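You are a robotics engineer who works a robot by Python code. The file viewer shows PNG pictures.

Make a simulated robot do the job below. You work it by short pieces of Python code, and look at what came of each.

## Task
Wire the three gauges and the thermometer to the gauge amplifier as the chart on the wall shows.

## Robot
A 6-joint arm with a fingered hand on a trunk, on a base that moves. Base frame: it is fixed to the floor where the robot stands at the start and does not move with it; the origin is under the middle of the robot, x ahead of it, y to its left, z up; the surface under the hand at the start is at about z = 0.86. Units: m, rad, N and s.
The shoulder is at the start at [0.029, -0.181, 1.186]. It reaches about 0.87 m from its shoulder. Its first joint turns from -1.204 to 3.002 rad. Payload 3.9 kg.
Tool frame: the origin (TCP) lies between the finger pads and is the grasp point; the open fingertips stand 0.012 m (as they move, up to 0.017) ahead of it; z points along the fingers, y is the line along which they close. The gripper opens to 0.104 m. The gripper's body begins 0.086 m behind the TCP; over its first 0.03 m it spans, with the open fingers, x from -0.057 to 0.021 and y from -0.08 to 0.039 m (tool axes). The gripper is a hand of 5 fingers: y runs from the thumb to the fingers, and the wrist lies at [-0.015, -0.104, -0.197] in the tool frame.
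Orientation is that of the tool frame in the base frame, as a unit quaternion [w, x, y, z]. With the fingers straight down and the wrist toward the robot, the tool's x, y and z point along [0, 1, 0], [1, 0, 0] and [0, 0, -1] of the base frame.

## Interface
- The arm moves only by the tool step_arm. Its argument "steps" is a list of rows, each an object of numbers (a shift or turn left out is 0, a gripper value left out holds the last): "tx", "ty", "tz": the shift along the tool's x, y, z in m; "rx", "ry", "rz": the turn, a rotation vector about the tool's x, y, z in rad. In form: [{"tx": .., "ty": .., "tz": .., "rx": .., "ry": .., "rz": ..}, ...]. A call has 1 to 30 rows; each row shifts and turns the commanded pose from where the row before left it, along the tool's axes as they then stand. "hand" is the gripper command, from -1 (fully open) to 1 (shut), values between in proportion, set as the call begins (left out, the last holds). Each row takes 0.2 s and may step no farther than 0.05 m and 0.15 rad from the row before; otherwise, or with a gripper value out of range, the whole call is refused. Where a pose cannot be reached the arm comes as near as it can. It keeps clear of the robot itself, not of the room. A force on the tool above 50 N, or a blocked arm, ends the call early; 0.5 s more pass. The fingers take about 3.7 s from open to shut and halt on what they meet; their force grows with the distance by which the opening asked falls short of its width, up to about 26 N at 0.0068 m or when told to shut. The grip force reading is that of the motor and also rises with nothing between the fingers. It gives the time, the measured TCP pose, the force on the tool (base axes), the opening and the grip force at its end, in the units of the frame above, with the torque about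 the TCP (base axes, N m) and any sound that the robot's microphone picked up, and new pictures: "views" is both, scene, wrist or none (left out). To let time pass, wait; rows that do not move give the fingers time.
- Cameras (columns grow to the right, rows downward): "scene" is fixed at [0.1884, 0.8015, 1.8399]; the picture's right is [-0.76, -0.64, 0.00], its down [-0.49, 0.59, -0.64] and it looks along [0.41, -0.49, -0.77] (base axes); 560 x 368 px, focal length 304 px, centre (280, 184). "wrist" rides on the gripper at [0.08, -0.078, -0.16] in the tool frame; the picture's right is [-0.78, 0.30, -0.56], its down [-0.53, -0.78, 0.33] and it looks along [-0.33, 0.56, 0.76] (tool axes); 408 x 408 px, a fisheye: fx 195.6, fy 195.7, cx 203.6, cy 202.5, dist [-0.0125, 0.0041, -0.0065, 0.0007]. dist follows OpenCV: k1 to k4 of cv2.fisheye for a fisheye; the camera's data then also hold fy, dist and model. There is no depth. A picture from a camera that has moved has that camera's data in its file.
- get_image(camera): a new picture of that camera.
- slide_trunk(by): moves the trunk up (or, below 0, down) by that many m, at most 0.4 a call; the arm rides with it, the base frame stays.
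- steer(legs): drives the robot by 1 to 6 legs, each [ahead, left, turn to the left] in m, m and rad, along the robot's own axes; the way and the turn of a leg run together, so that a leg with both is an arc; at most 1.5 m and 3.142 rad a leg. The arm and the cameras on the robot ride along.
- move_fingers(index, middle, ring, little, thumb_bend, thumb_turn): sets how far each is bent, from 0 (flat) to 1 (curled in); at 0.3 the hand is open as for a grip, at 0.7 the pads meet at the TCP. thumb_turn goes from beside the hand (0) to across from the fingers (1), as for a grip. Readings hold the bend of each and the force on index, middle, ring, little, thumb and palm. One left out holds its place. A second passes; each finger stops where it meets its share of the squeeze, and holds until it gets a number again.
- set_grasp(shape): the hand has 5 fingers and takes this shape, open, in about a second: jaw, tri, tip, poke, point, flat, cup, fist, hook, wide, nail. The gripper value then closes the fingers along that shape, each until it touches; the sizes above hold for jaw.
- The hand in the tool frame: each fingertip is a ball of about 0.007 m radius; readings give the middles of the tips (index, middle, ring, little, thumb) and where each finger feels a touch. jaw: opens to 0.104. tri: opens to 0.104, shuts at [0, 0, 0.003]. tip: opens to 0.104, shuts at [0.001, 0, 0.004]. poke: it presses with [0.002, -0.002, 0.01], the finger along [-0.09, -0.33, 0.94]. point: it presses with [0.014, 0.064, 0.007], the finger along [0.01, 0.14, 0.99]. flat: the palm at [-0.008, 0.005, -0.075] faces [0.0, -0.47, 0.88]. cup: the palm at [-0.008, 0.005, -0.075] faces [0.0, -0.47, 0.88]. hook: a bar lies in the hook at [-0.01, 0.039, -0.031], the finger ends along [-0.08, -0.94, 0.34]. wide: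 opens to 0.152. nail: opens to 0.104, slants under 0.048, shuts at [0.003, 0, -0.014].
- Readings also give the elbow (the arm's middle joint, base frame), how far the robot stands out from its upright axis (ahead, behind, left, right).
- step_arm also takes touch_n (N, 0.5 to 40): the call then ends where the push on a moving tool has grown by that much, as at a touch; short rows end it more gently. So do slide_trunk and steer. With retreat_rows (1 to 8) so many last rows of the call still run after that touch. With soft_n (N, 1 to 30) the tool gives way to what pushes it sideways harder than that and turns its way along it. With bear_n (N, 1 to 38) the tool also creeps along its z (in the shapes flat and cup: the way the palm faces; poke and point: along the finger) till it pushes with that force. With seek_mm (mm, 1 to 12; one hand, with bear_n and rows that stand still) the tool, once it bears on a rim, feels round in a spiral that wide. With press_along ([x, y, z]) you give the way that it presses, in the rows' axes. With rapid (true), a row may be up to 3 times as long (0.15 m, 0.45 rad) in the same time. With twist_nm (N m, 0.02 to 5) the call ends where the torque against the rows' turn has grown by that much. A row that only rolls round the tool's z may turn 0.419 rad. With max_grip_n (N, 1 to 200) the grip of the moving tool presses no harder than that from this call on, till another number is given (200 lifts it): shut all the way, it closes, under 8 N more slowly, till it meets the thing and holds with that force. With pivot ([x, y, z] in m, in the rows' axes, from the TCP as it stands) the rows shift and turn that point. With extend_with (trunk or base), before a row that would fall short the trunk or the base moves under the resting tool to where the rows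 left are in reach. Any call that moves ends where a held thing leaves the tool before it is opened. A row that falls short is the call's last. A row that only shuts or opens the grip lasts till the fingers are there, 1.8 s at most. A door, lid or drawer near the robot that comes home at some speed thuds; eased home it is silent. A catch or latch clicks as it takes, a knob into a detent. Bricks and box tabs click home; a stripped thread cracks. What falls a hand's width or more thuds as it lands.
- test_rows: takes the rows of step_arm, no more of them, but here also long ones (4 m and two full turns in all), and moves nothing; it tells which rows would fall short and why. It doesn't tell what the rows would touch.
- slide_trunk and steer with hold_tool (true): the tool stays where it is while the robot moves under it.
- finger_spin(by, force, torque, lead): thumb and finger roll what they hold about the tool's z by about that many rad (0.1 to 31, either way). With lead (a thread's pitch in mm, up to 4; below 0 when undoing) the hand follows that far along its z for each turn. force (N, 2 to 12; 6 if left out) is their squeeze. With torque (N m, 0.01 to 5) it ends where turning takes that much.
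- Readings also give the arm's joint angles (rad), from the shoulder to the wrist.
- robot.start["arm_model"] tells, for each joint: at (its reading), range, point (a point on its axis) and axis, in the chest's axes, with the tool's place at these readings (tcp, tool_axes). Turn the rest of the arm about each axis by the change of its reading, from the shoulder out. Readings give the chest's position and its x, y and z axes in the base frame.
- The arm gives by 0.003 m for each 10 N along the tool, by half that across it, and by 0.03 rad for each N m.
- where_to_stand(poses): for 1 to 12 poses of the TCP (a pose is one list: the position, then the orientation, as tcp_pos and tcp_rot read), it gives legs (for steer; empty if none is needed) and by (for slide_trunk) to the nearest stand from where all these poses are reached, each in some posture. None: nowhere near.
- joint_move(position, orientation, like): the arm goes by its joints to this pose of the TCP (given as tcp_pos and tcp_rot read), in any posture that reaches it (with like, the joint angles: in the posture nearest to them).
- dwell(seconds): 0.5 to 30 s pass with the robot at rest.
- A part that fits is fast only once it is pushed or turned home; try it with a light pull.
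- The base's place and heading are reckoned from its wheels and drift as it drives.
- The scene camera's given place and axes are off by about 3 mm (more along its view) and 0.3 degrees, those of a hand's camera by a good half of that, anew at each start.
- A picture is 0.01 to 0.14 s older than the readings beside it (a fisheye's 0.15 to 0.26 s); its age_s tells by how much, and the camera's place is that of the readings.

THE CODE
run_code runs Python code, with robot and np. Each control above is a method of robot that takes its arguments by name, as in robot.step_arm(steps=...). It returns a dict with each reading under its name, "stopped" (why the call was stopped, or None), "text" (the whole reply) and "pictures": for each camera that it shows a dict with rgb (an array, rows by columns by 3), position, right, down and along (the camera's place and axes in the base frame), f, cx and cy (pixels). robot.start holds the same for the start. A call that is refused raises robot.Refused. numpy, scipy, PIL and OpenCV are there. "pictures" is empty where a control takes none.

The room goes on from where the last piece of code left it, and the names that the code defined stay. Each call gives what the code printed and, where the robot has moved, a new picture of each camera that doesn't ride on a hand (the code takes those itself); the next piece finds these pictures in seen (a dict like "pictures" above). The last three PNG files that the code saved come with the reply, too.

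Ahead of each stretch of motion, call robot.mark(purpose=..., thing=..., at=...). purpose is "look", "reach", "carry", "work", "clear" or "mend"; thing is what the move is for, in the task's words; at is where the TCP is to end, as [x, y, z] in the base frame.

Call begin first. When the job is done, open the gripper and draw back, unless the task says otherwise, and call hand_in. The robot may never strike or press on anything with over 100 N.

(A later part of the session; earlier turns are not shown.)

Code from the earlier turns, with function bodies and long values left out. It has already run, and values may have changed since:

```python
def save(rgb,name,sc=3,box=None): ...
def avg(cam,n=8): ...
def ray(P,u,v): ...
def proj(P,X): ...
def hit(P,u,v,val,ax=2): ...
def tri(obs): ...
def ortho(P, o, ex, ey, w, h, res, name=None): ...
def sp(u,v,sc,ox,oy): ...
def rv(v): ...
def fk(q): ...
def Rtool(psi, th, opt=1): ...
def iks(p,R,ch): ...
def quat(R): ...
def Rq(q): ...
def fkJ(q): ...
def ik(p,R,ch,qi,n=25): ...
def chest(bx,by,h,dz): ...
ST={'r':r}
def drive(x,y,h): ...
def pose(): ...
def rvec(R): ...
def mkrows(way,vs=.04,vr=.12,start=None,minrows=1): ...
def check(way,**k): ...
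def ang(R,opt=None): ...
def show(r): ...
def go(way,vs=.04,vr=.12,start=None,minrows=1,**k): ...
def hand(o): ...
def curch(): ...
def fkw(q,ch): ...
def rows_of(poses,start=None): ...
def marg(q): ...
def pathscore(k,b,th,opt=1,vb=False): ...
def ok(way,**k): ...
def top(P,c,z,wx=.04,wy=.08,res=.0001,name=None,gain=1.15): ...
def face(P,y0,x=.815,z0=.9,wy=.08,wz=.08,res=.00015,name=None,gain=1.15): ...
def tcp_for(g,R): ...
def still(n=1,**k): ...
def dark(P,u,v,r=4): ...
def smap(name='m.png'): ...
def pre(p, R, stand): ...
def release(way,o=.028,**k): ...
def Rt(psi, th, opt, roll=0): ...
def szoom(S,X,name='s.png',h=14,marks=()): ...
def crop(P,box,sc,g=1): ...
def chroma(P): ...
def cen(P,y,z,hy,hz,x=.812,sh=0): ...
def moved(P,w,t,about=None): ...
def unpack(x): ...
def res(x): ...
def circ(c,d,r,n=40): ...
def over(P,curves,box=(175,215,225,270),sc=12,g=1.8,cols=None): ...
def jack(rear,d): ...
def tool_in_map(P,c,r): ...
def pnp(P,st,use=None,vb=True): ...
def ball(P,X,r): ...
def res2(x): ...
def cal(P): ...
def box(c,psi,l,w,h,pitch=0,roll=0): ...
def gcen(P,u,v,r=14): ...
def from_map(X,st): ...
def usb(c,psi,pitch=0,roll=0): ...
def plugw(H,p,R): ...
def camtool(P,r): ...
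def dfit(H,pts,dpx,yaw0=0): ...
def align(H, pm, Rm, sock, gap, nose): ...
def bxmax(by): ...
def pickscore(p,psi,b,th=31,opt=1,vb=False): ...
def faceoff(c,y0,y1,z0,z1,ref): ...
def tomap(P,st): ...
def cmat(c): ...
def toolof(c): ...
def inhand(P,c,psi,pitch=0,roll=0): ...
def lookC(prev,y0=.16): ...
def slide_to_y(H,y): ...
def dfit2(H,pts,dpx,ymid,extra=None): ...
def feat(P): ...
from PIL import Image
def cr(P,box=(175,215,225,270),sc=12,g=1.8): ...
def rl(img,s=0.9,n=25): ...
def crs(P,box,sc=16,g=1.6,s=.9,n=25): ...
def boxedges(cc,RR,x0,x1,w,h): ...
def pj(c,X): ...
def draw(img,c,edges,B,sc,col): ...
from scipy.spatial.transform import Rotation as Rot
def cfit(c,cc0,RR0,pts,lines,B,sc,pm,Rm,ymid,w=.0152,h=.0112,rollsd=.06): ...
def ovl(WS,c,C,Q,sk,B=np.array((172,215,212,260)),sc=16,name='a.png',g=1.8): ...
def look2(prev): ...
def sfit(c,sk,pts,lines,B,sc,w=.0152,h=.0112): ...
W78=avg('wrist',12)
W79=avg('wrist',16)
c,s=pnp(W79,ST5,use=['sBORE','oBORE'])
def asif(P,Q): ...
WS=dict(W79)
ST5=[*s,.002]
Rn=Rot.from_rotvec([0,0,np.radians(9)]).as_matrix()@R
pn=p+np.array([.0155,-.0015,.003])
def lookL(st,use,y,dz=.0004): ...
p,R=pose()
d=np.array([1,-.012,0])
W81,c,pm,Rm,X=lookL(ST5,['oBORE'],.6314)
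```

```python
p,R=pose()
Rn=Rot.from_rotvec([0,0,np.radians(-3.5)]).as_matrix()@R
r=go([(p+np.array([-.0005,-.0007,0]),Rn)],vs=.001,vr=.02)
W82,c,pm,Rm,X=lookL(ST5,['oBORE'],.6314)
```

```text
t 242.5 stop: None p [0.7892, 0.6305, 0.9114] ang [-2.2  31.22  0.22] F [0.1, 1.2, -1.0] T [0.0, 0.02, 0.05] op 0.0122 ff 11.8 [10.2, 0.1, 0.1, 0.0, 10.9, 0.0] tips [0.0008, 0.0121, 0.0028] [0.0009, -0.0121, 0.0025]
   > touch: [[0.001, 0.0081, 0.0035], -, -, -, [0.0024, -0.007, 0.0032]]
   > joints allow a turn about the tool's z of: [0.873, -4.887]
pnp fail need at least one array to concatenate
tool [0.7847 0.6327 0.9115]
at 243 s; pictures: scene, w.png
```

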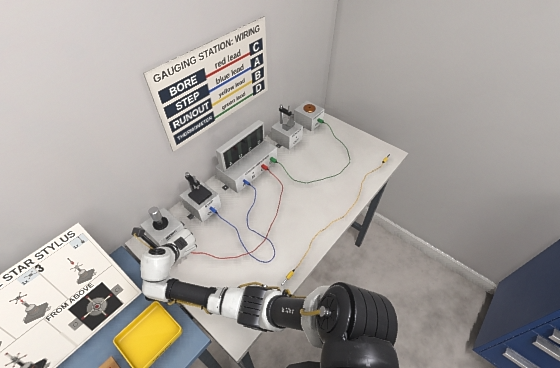

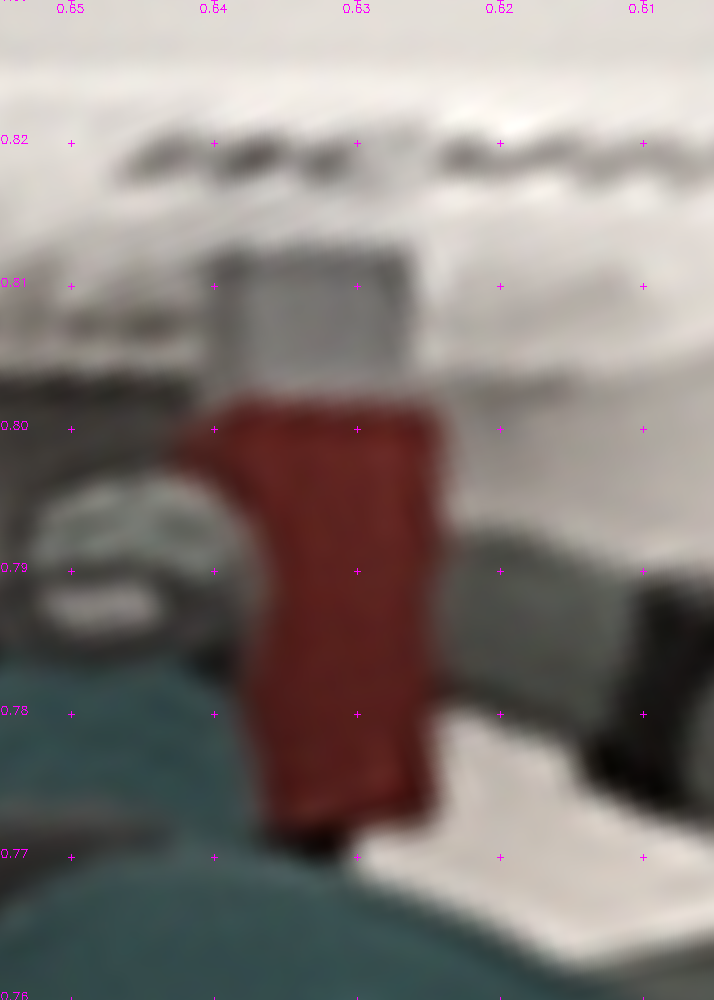

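```python
p,R=pose()
robot.mark(purpose='work',thing='red plug home in the BORE gauge socket',at=list(p+d*.0105))
r=go([(p+d*.005,R),(p+d*.0195+[0,.0005,0],R)],vs=.002,touch_n=17)
W83,c,pm,Rm,X=lookL(ST5,['oBORE'],.6314)
```

```text
t 245.6 stop: stopped in row 12: the force on the tool changed by as much as was asked; the commanded pose now lies on the row's line, as far along as the tool got p [0.7981, 0.6295, 0.9103] ang [-2.45 30.39  0.28] F [-8.1, 1.1, -0.2] T [0.0, 0.0, 0.03] op 0.0105 ff 26.1 [23.0, 0.0, 0.0, 0.1, 24.6, 0.0] tips [0.0008, 0.0121, 0.0028] [-0.0007, -0.0111, 0.0037]
   > touch: [[-0.0004, 0.0079, 0.0028], -, -, -, [-0.0007, -0.0071, 0.0037]]
   > joints allow a turn about the tool's z of: [0.873, -4.887]
   > stopped in row 12: the force on the tool changed by as much as was asked; the commanded pose now lies on the row's line, as far along as the tool got
pnp fail need at least one array to concatenate
tool [0.7957 0.63   0.9121]
at 246 s; pictures: scene, w.png
```

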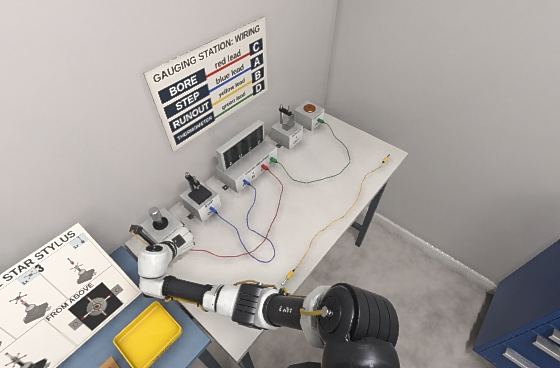

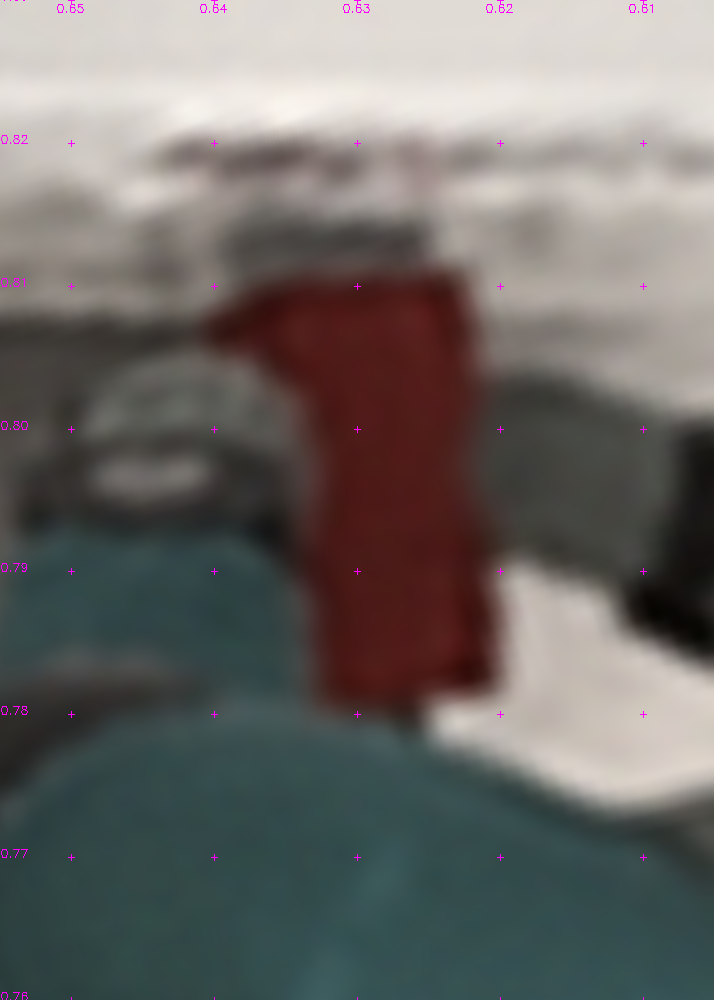

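```python
p,R=pose()
r=go([(p+d*.002+[0,.0008,0],R),(p+d*.0095+[0,.0013,-.0003],R)],vs=.002,touch_n=15)
W84,c,pm,Rm,X=lookL(ST5,['oBORE'],.6314)
```

```text
t 247.2 stop: None p [0.8019, 0.6302, 0.9114] ang [-2.73 30.28  0.45] F [-17.3, 1.3, -1.1] T [-0.01, 0.05, 0.01] op 0.0109 ff 25.8 [24.2, 0.1, 0.1, 0.0, 26.2, 0.1] tips [0.0008, 0.0121, 0.0028] [0.0001, -0.0115, 0.0021]
   > touch: [[0.0002, 0.0094, 0.0024], -, -, -, [0.0007, -0.006, 0.0023]]
   > joints allow a turn about the tool's z of: [0.873, -1.92]
   > heard: snap
pnp fail need at least one array to concatenate
tool [0.7988 0.6312 0.9109]
at 247 s; pictures: scene, w.png
```

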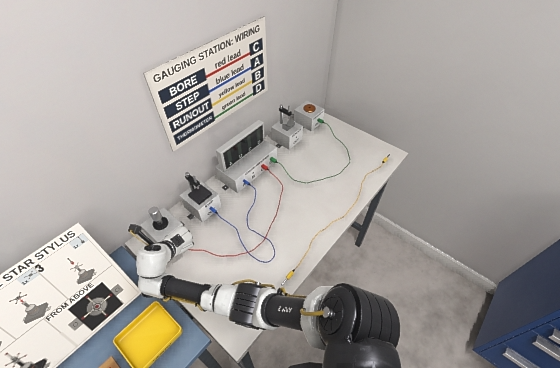

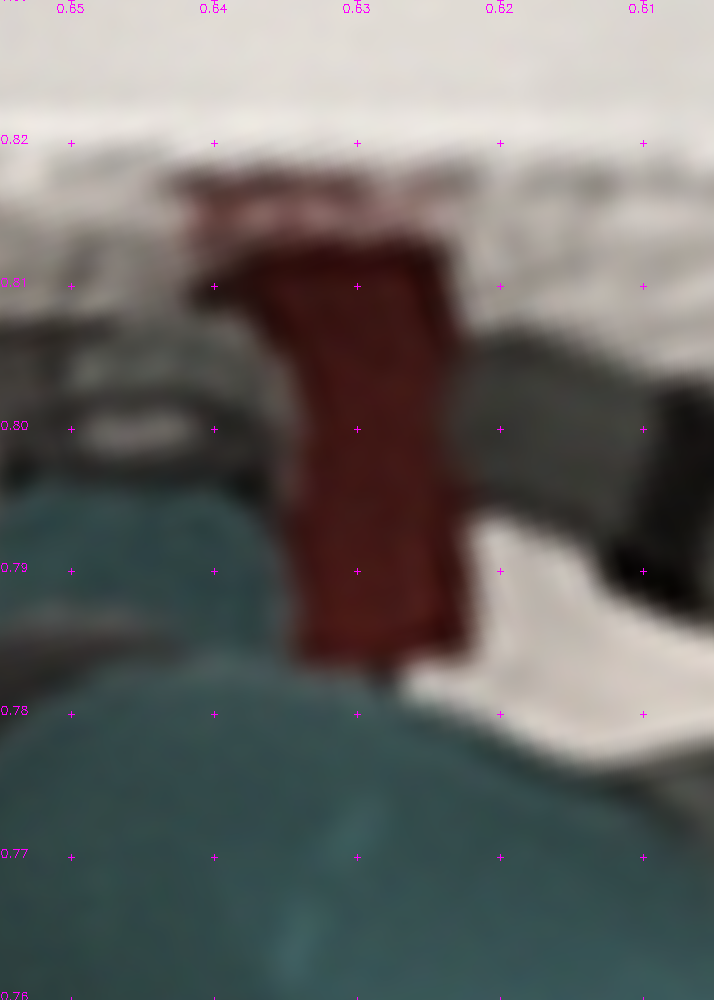

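```python
p,R=pose()
robot.mark(purpose='work',thing='light pull on red plug in the BORE socket',at=list(p-d*.003))
r=go([(p-d*.0122,R)],vs=.0035)
W85,c,pm,Rm,X=lookL(ST5,['oBORE'],.6314)
smap()
for by in (.45,.5,.55,.6,.65):
    print(by,round(bxmax(by),3),[(h,float(np.round(pathscore('yelL',(min(bxmax(by)-.008,.11),by,h,.15),31,1),2))) for h in (.1,.2,.3,.4,.5,.6,.7)])
```

```text
t 248.5 stop: None p [0.7999, 0.6311, 0.9105] ang [-2.39 31.1   0.05] F [0.6, 0.0, -4.4] T [-0.02, 0.01, 0.09] op 0.011 ff 26.3 [22.7, 0.1, 0.0, 0.0, 23.5, 0.0] tips [0.0008, 0.0121, 0.0028] [0.0033, -0.0101, 0.003]
   > touch: [[0.0006, 0.0082, 0.0031], -, -, -, [0.0028, -0.0071, 0.0028]]
   > joints allow a turn about the tool's z of: [0.873, -4.887]
pnp fail need at least one array to concatenate
tool [0.7967 0.632  0.909 ]
0.45 0.142 [(0.1, -0.72), (0.2, -0.63), (0.3, -0.55), (0.4, -0.47), (0.5, -0.39), (0.6, -0.31), (0.7, -0.23)]
0.5 0.142 [(0.1, -0.44), (0.2, -0.34), (0.3, -0.25), (0.4, -0.16), (0.5, -0.07), (0.6, -0.0), (0.7, 0.05)]
0.55 0.125 [(0.1, -0.13), (0.2, -0.02), (0.3, 0.07), (0.4, 0.12), (0.5, 0.14), (0.6, 0.11), (0.7, -1.0)]
0.6 0.105 [(0.1, -1.0), (0.2, 0.03), (0.3, 0.18), (0.4, 0.21), (0.5, -0.05), (0.6, -1.0), (0.7, -1.0)]
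0.65 0.095 [(0.1, -1.0), (0.2, -1.0), (0.3, -0.01), (0.4, -1.0), (0.5, -1.0), (0.6, -1.0), (0.7, -1.0)]
at 249 s; pictures: scene, w.png, m.png
```

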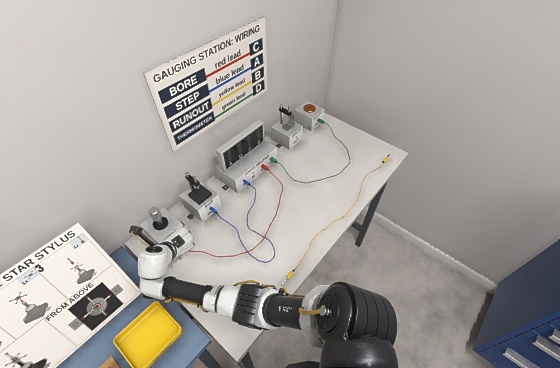

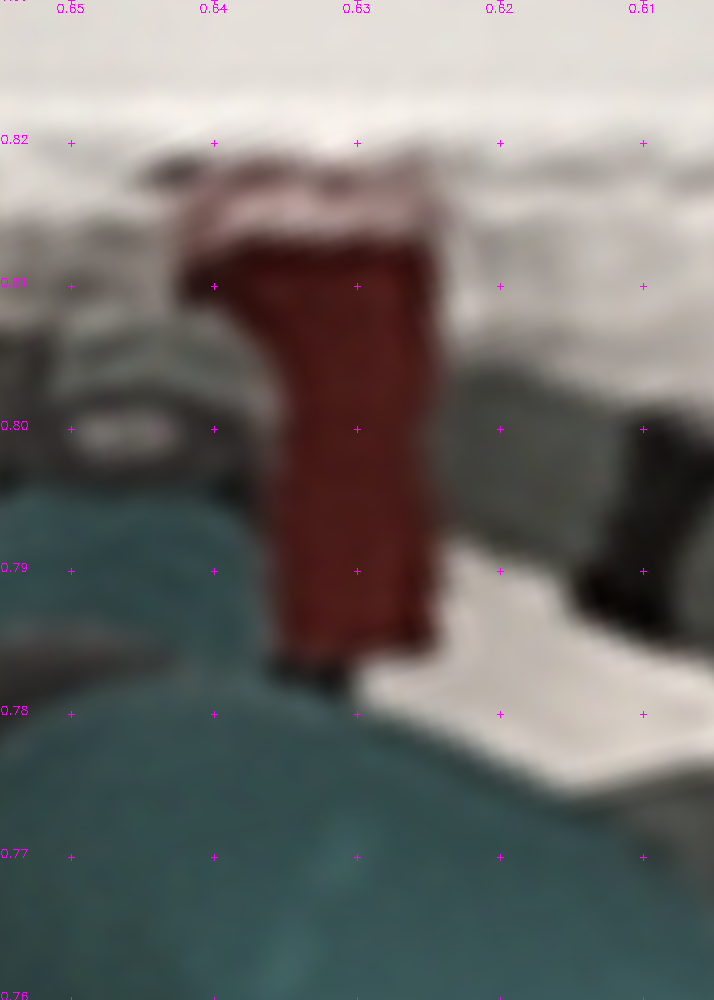

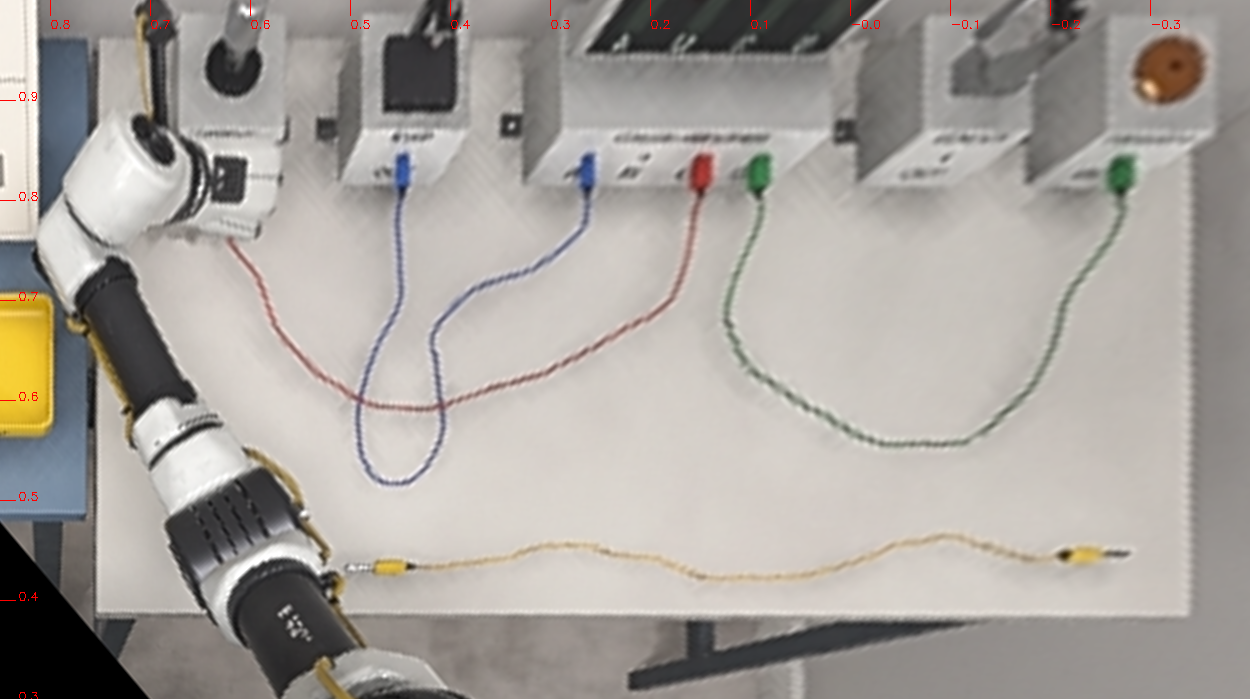

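```python
p,R=pose()
r=go([(p-d*.0025+[0,0,-.0005],R)],vs=.003)
W86,c,pm,Rm,X=lookL(ST5,['oBORE'],.6314)
stand=(0.098,0.595,0.36)
print(pathscore('yelL',(*stand,.15),31,1,vb=True))
x0,y0,h0=ST['r']['robot x, y, heading'];print(x0,y0,h0)
def arc(stand):
    x0,y0,h0=ST['r']['robot x, y, heading']
    dh=stand[2]-h0;ch=np.array([stand[0]-x0,stand[1]-y0])
    for s in np.linspace(0,1,9):
        z=(np.exp(1j*dh*s)-1)/(np.exp(1j*dh)-1)*(ch[0]+1j*ch[1])
        print(round(x0+z.real,3),round(y0+z.imag,3),round(bxmax(y0+z.imag),3),end=' | ')
    print()
arc(stand)
p,R=pose()
Rh=Rt(90,31,1);ph=np.array([0.432-.018,0.458,0.925])
pp,Rp=pre(ph,Rh,stand);print(pp)
way=[(p+[-.025,0,.04],R),(np.array([.62,.66,.96]),Rt(35,31,1)),(pp,Rp)]
check(way)
```

```text
t 249.1 stop: None p [0.7998, 0.6314, 0.9107] ang [-2.25 31.21 -0.03] F [5.2, 0.6, -4.4] T [-0.06, -0.01, 0.15] op 0.011 ff 26.1 [21.8, 0.1, 0.0, 0.0, 23.0, 0.1] tips [0.0008, 0.0121, 0.0028] [0.0038, -0.0121, 0.0026]
   > touch: [[0.0011, 0.0077, 0.0039], -, -, -, [0.0031, -0.007, 0.0032]]
   > joints allow a turn about the tool's z of: [0.873, -4.887]
pnp fail need at least one array to concatenate
tool [0.7956 0.6335 0.9093]
[ 0.52  0.44  0.    0.86 -0.41 -1.1   2.08] [0.38 0.36 1.09] [0.69 0.33 1.07]
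[ 0.19  0.49  0.    1.32 -0.3  -1.29  2.13] [0.31 0.31 1.06] [0.62 0.33 1.07]
[-0.31  0.59  0.    1.87 -0.18 -1.11  1.97] [0.19 0.24 1.07] [0.48 0.34 1.07]
[-0.67  0.67  0.    2.13 -0.16 -0.78  1.78] [0.11 0.19 1.12] [0.38 0.33 1.07]
[-0.85  0.58  0.    2.33  0.16 -0.6   1.08] [0.06 0.19 1.13] [0.32 0.34 1.07]
[-0.79  0.46  0.    2.23  0.25 -0.58  0.88] [0.05 0.22 1.11] [0.32 0.34 1.03]
0.18623084780716015
0.0707 0.7664 0.601
0.071 0.766 0.094 | 0.076 0.745 0.092 | 0.081 0.724 0.092 | 0.086 0.703 0.092 | 0.09 0.682 0.092 | 0.093 0.66 0.093 | 0.095 0.638 0.096 | 0.097 0.617 0.101 | 0.098 0.595 0.107 | 
[0.4103 0.7088 0.925 ]
0 [0.791 0.631 0.929] [ 0.51  0.28  0.    1.05 -0.58 -1.5   2.29] e0.000 elb [0.39 0.65 1.07] wr [0.68 0.74 1.09]
3 [0.711 0.64  0.957] [ 0.16  0.3   0.    1.66 -0.49 -1.59  2.04] e0.000 elb [0.31 0.59 1.03] wr [0.57 0.71 1.12]
6 [0.624 0.659 0.96 ] [-0.17  0.3   0.    2.06 -0.41 -1.47  1.83] e0.000 elb [0.22 0.53 1.02] wr [0.47 0.68 1.12]
9 [0.552 0.674 0.957] [-0.47  0.37  0.    2.29 -0.29 -1.24  1.68] e0.000 elb [0.16 0.46 1.05] wr [0.4  0.64 1.12]
12 [0.487 0.689 0.948] [-0.74  0.49  0.    2.39 -0.19 -0.94  1.57] e0.000 elb [0.13 0.4  1.1 ] wr [0.36 0.61 1.11]
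15 [0.43  0.703 0.933] [-0.92  0.6   0.    2.4  -0.06 -0.66  1.35] e0.000 elb [0.13 0.36 1.15] wr [0.34 0.58 1.09]
17 [0.41  0.709 0.925] [-0.95  0.63  0.    2.4   0.07 -0.59  1.18] e0.000 elb [0.13 0.35 1.16] wr [0.34 0.57 1.09]
18 every row is in reach
fingertips at the last pose, as now bent (base frame): [[0.418, 0.714, 0.925], [0.414, 0.673, 0.974], [0.416, 0.655, 0.97], [0.417, 0.642, 0.968], [0.394, 0.711, 0.927]]
at 249 s; pictures: scene, w.png
```

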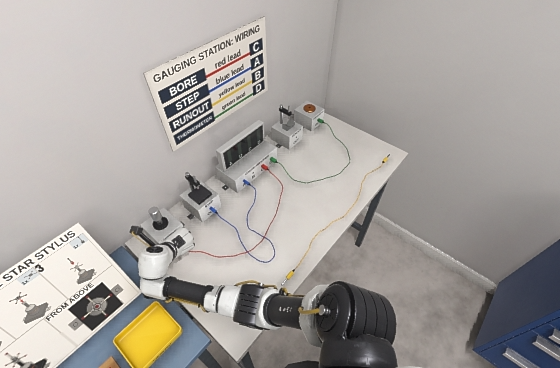

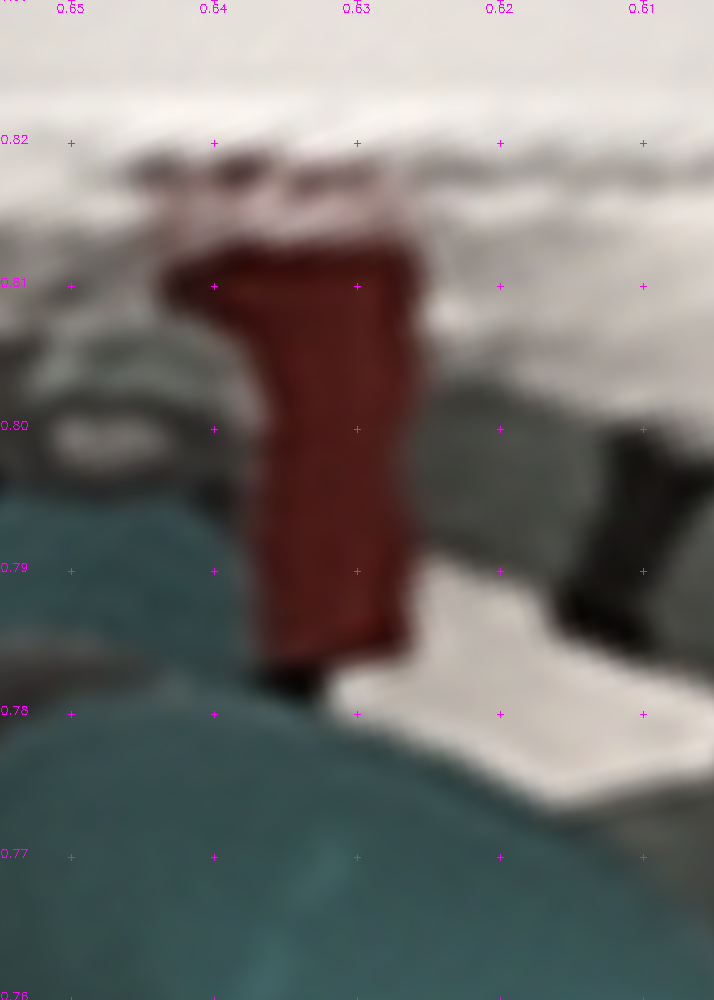

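```python
stand=(0.094,0.59,0.35)
pp,Rp=pre(ph,Rh,stand)
robot.mark(purpose='clear',thing='red plug in the BORE socket',at=list(p+[-.025,0,.04]))
r=still(1,hand=hand(.028))
p,R=pose()
robot.mark(purpose='reach',thing='left plug of the yellow lead',at=list(ph))
r=go([(p+[-.025,0,.04],R),(np.array([.62,.66,.96]),Rt(35,31,1)),(pp,Rp)])
W87=avg('wrist',10)
r=drive(*stand)
W88=avg('wrist',12)
save(W88['rgb'],'b.png',2)
top(cal(W88),[.432,.465],.8668,wx=.04,wy=.09,name='w.png')
print(pose()[0],toolof(cal(W88))[0],ST['r']['robot x, y, heading'])
```

```text
t 251.7 stop: None p [0.7985, 0.6315, 0.9101] ang [-2.25 31.1  -0.03] F [0.2, 0.5, 0.2] T [0.0, -0.02, 0.0] op 0.0291 ff 0.1 [0.0, 0.1, 0.1, 0.0, 0.0, 0.0] tips [-0.0003, 0.0215, 0.0038] [0.0007, -0.0217, 0.0028]
   > mean force: [0.65, 0.18, -0.63]
   > joints allow a turn about the tool's z of: [0.873, -4.887]
t 255.9 stop: None p [0.4102, 0.7163, 0.9287] ang [104.14  30.86   0.37] F [0.4, 0.5, 0.6] T [0.04, 0.02, -0.01] op 0.0291 ff 0.1 [0.0, 0.0, 0.0, 0.0, 0.1, 0.1] tips [-0.0003, 0.0215, 0.0038] [0.0007, -0.0217, 0.0028]
   > joints allow a turn about the tool's z of: [0.873, -0.698]
[0.4088 0.4553 0.9282] [0.4095 0.4555 0.9258] [0.0961, 0.5956, 0.348]
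at 258 s; pictures: scene, b.png, w.png
```

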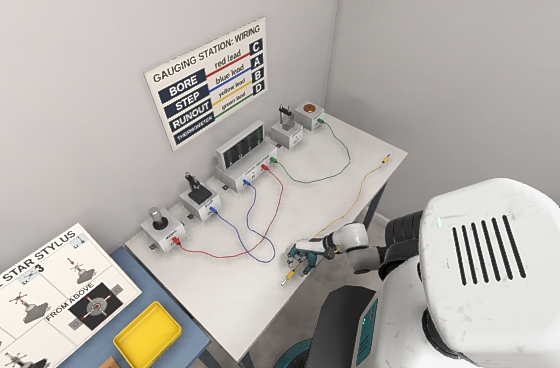

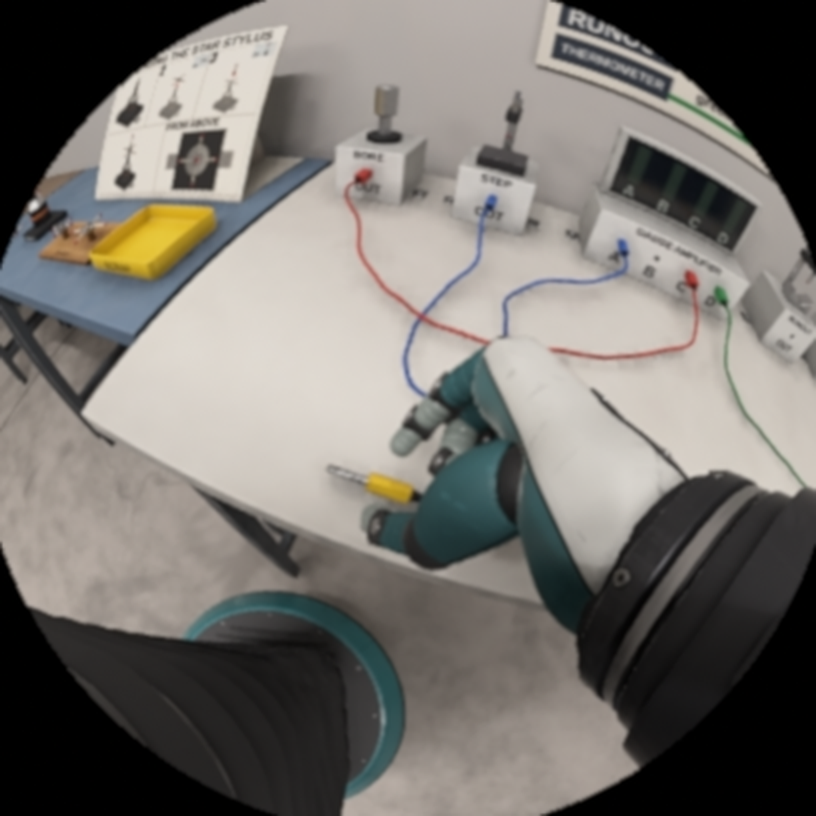

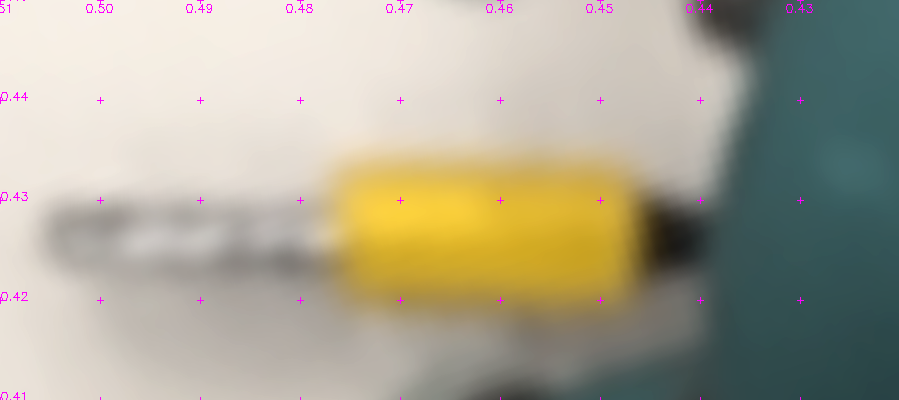

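```python
Rg=Rt(90,31,1)
g=tcp_for(np.array([.4262,.4605,.866]),Rg); g[2]=.8815
robot.mark(purpose='reach',thing='left plug of the yellow lead',at=[g[0],g[1],.8715])
r=go([(g+[0,0,.016],Rg),(g,Rg)],vs=.015)
W89=avg('wrist',12)
top(cal(W89),[.427,.465],.8668,wx=.06,wy=.09,name='w.png')
print(toolof(cal(W89))[0])
cc_,s=pnp(W88,ST5,use=['sB','lB','sRUN','oRUN']);print(s)
```

```text
t 260.5 stop: None p [0.4303, 0.4614, 0.8818] ang [89.9  30.92  0.06] F [0.2, 0.3, 0.2] T [-0.01, 0.01, 0.0] op 0.0291 ff 0.1 [0.0, 0.0, 0.1, 0.0, 0.0, 0.0] tips [-0.0003, 0.0215, 0.0038] [0.0007, -0.0217, 0.0028]
   > joints allow a turn about the tool's z of: [0.873, -0.524]
[0.4308 0.4623 0.8798]
Traceback (most recent call last):
  File "code150", line 8, in <module>
    cc_,s=pnp(W88,ST5,use=['sB','lB','sRUN','oRUN']);print(s)
          ~~~^^^^^^^^^^^^^^^^^^^^^^^^^^^^^^^^^^^^^^^
  File "code53", line 21, in pnp
    so=least_squares(f,e,x_scale=.001,loss='soft_l1');e=so.x
  File "code53", line 20, in <lambda>
    f=lambda e:np.r_[np.concatenate([(proj(cam(e),L[n])-u)/.12 for n,u in ob.items()]),e/[.003,.003,.003,.001,.001,.001,sg,sg,sg*2]]
                     ~~~~~~~~~~~~~~^^^^^^^^^^^^^^^^^^^^^^^^^^^^^^^^^^^^^^^^^^^^^^^^^^^
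ValueError: need at least one array to concatenate
at 260 s; pictures: scene, w.png
```

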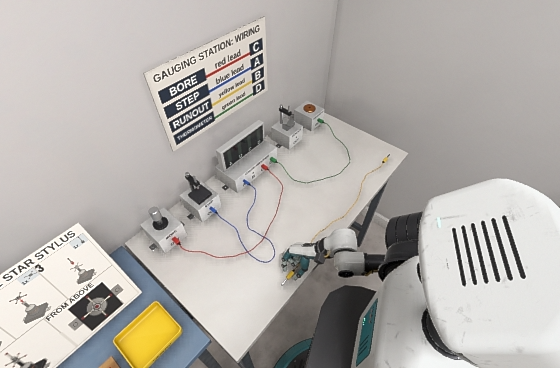

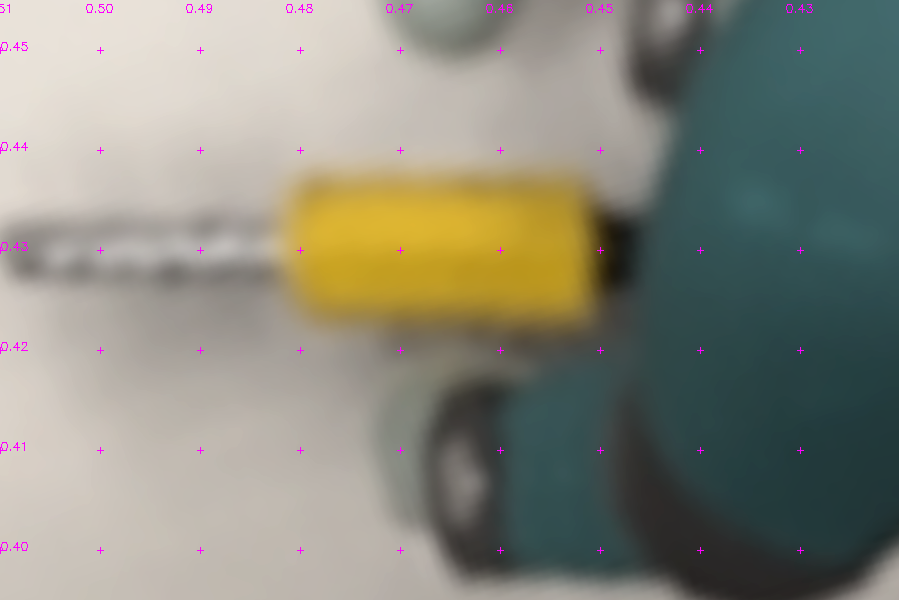

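```python
p,R=pose()
r=go([(p+np.array([-.0007,0,-.0105]),R)],vs=.0035,touch_n=6)
r=still(1,hand=1)
W90=avg('wrist',12)
top(cal(W90),[.427,.470],.8668,wx=.06,wy=.09,name='w.png')
print(toolof(cal(W90))[0])
for P,n in ((W88,'a.png'),(W90,'b.png')): face(tomap(P,ST5),.23,x=.812,z0=.9,wy=.14,wz=.08,res=.0002,name=n)
```

```text
t 262.3 stop: stopped in row 5: the force on the tool changed by as much as was asked; the commanded pose now lies on the row's line, as far along as the tool got p [0.4293, 0.4611, 0.8717] ang [89.87 30.9  -0.12] F [-0.4, -0.4, 1.1] T [0.0, 0.02, -0.02] op 0.0292 ff 0.0 [0.0, 0.0, 0.0, 0.0, 0.8, 0.1] tips [-0.0003, 0.0215, 0.0038] [0.0007, -0.0217, 0.0028]
   > touch: [-, -, -, -, [-0.0054, -0.0226, 0.0106]]
   > joints allow a turn about the tool's z of: [0.873, -0.524]
   > stopped in row 5: the force on the tool changed by as much as was asked; the commanded pose now lies on the row's line, as far along as the tool got
t 264.1 stop: None p [0.4292, 0.4611, 0.8719] ang [89.9  30.92  0.06] F [0.0, 0.0, 2.1] T [0.0, -0.02, 0.03] op 0.0074 ff 11.5 [10.5, 0.0, 0.0, 0.0, 10.5, 0.1] tips [0.0026, 0.0097, 0.0037] [0.0003, -0.012, 0.0027]
   > mean force: [-0.09, 0.08, 1.43]
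   > touch: [[0.0016, 0.0062, 0.0053], -, -, -, [0.0009, -0.0064, 0.0054]]
   > joints allow a turn about the tool's z of: [0.873, -0.524]
[0.4284 0.4613 0.872 ]
at 264 s; pictures: scene, w.png, a.png, b.png
```

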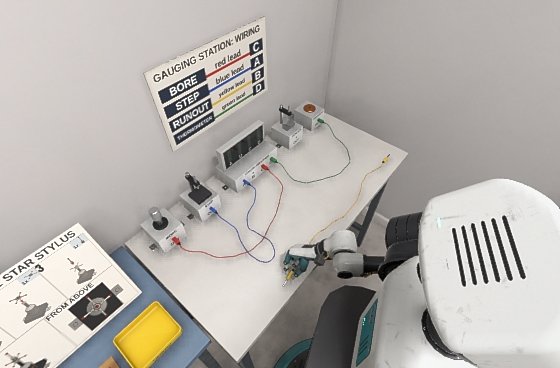

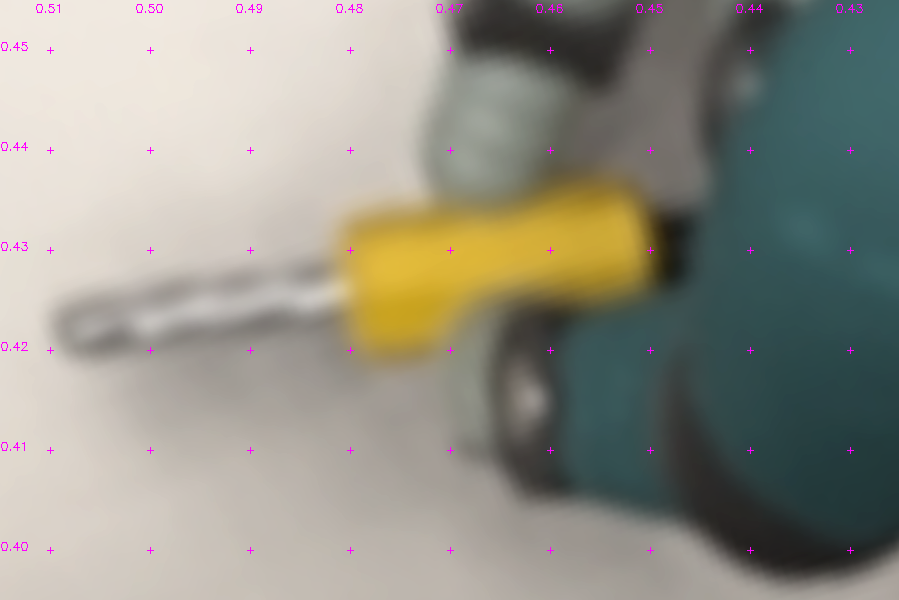

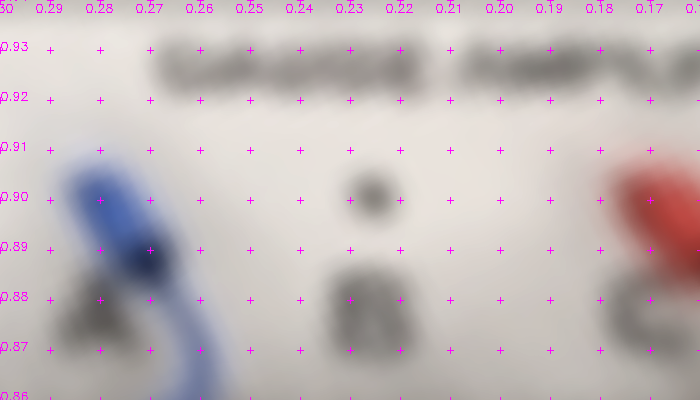

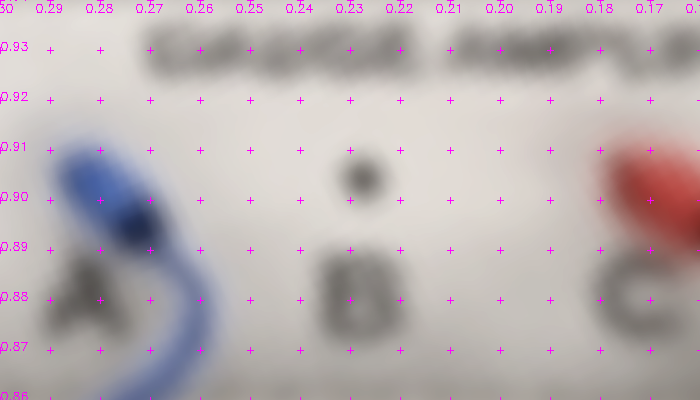

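```python
sb=from_map(np.array([.812,.2265,.9044]),ST5);print(sb)
p,R=pose()
Ra=Rt(-3,31,1)
pa=np.array([sb[0]-.068,sb[1],.9098])
way=[(p+[0.002,0,.03],R),(np.array([.50,.41,.95]),Rt(62,31,1)),(np.array([.64,.27,.945]),Rt(12,31,1)),(pa-[.022,-.002,-.004],Ra),(pa,Ra)]
print(ok(way))
robot.mark(purpose='carry',thing='yellow plug to amplifier socket B',at=list(pa))
```

```text
[0.8092 0.2247 0.9044]
every row is in reach
True
at 264 s; pictures: scene
```

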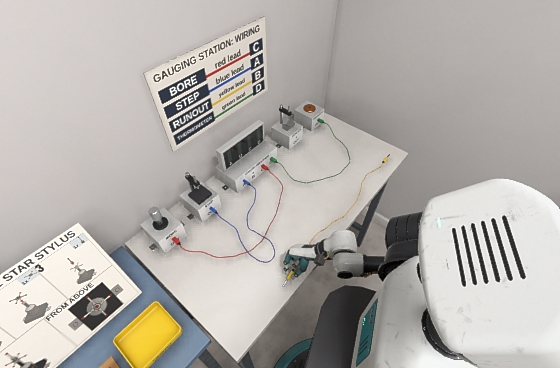

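```python
r=go(way,vs=.03,start=(p+[0,0,-.002],R))
W91=avg('wrist',16)
ST6=[ST5[0],ST5[1]-.0035,ST5[2],.002]
try:
    c,s=pnp(W91,ST6,use=['sB','lB']);print(s)
except Exception as e:
    print('fail');c=tomap(W91,ST6)
pm,Rm=toolof(c);print(pm,toolof(cal(W91))[0])
X=dict(c);X['rgb']=rl(W91['rgb'],.9,15)
top(X,[.775,.23],pm[2]-.0052,wx=.11,wy=.05,name='w.png',gain=1.4)
top(asif(X,W90),[.427,.470],.8668,wx=.06,wy=.09,name='b.png',gain=1.4)
save(W91['rgb'],'a.png',2)
```

```text
t 266.4 stop: stopped in row 10: the held thing left the tool; the commanded pose is now the measured one p [0.5588, 0.3489, 0.9532] ang [40.02 30.87 -0.37] F [0.0, -0.1, 0.3] T [0.03, 0.02, 0.01] op 0.0002 ff 13.3 [0.0, 0.0, 0.0, 0.0, 0.0, 0.0] tips [0.0012, 0.0055, 0.0047] [0.0007, -0.0069, 0.0025]
   > joints allow a turn about the tool's z of: [1.047, -0.524]
   > heard: thud
   > stopped in row 10: the held thing left the tool; the commanded pose is now the measured one
pnp ['sB', 'lB'] 6.1 [ 0.0008  0.0001  0.0021  0.0002  0.0006 -0.0001  0.001   0.0115  0.0003]
[0.0029 0.0098 0.0127]
[0.5605 0.3562 0.9523] [0.5579 0.3487 0.9525]
at 266 s; pictures: scene, w.png, b.png, a.png
```

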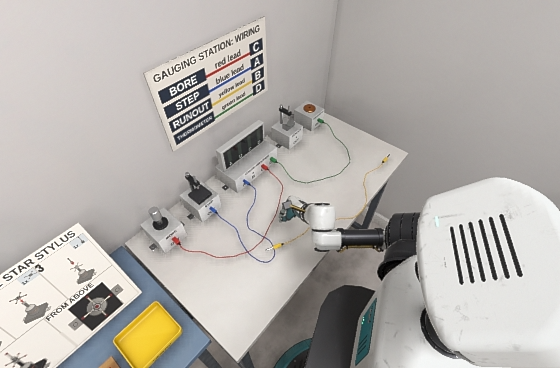

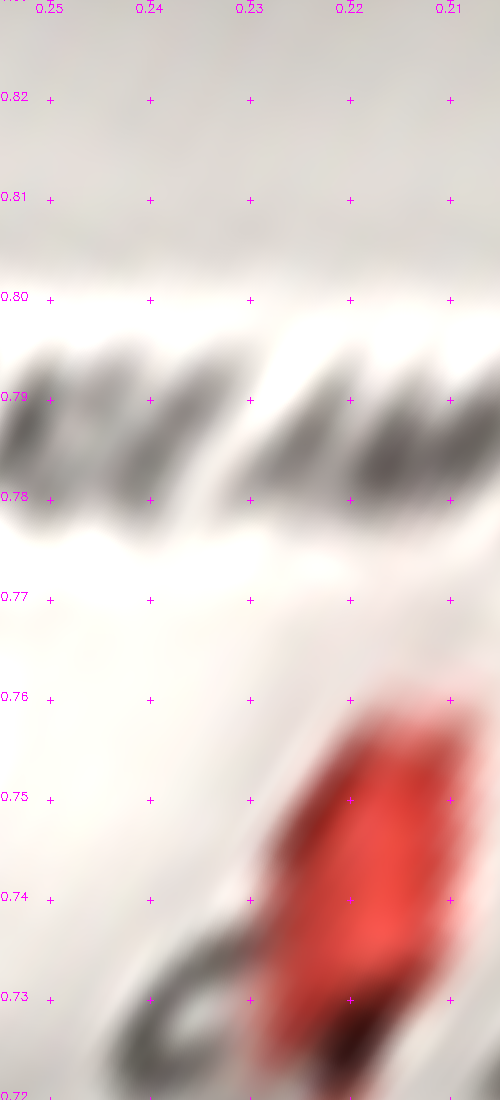

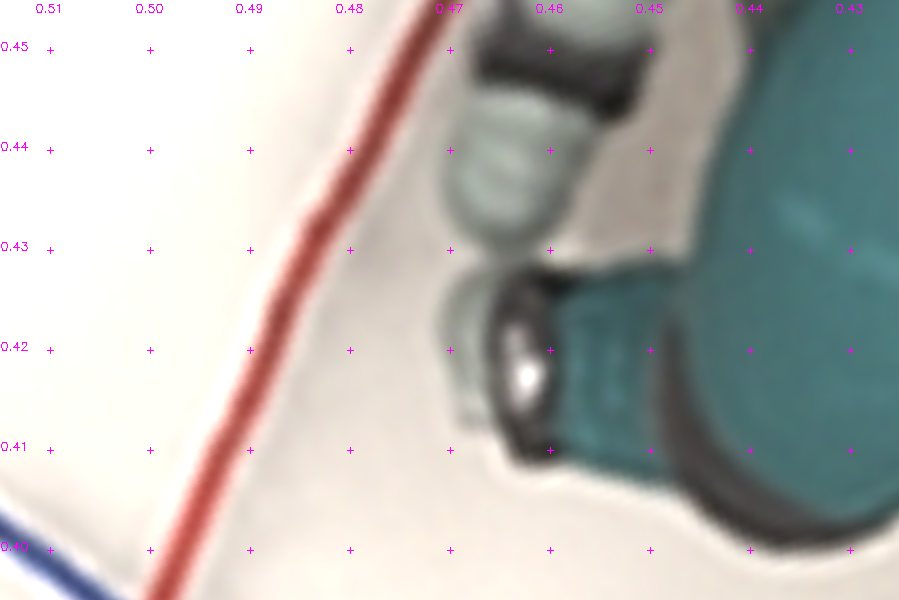

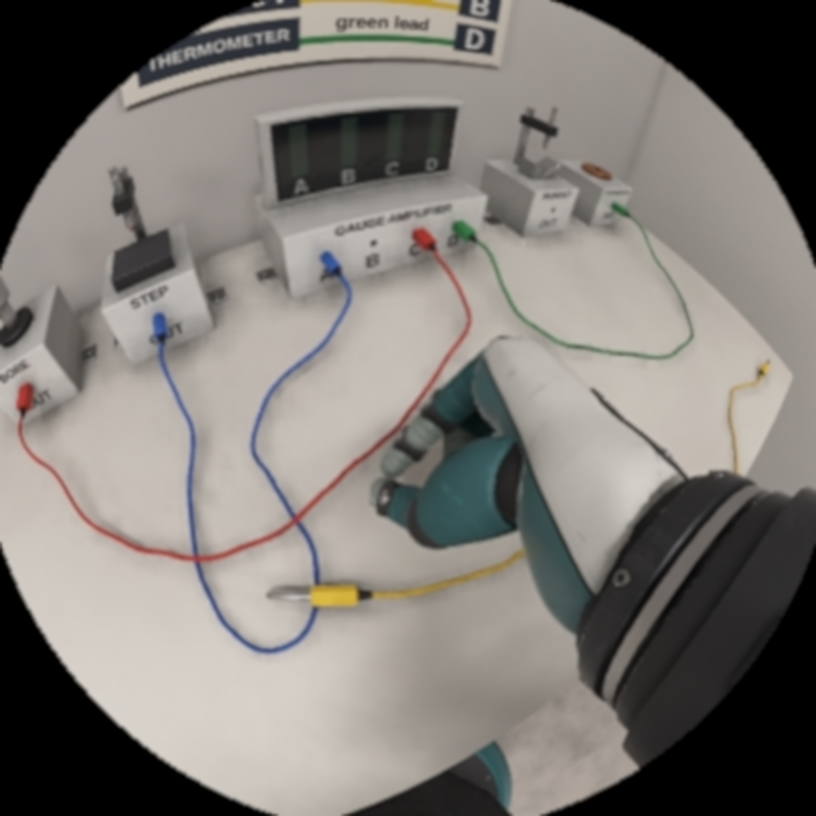

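```python
smap()
X=cal(W91);X['rgb']=rl(W91['rgb'],.9,15)
q=hit(X,335/2,596/2,.868);print(q)
top(X,[q[0],q[1]+.01],.868,wx=.08,wy=.11,name='w.png',gain=1.15)
Image.fromarray(cr(X,(125,280,205,320),14,1.15)).save('a.png')
```

```text
[0.5312 0.4061 0.868 ]
at 266 s; pictures: m.png, w.png, a.png
```

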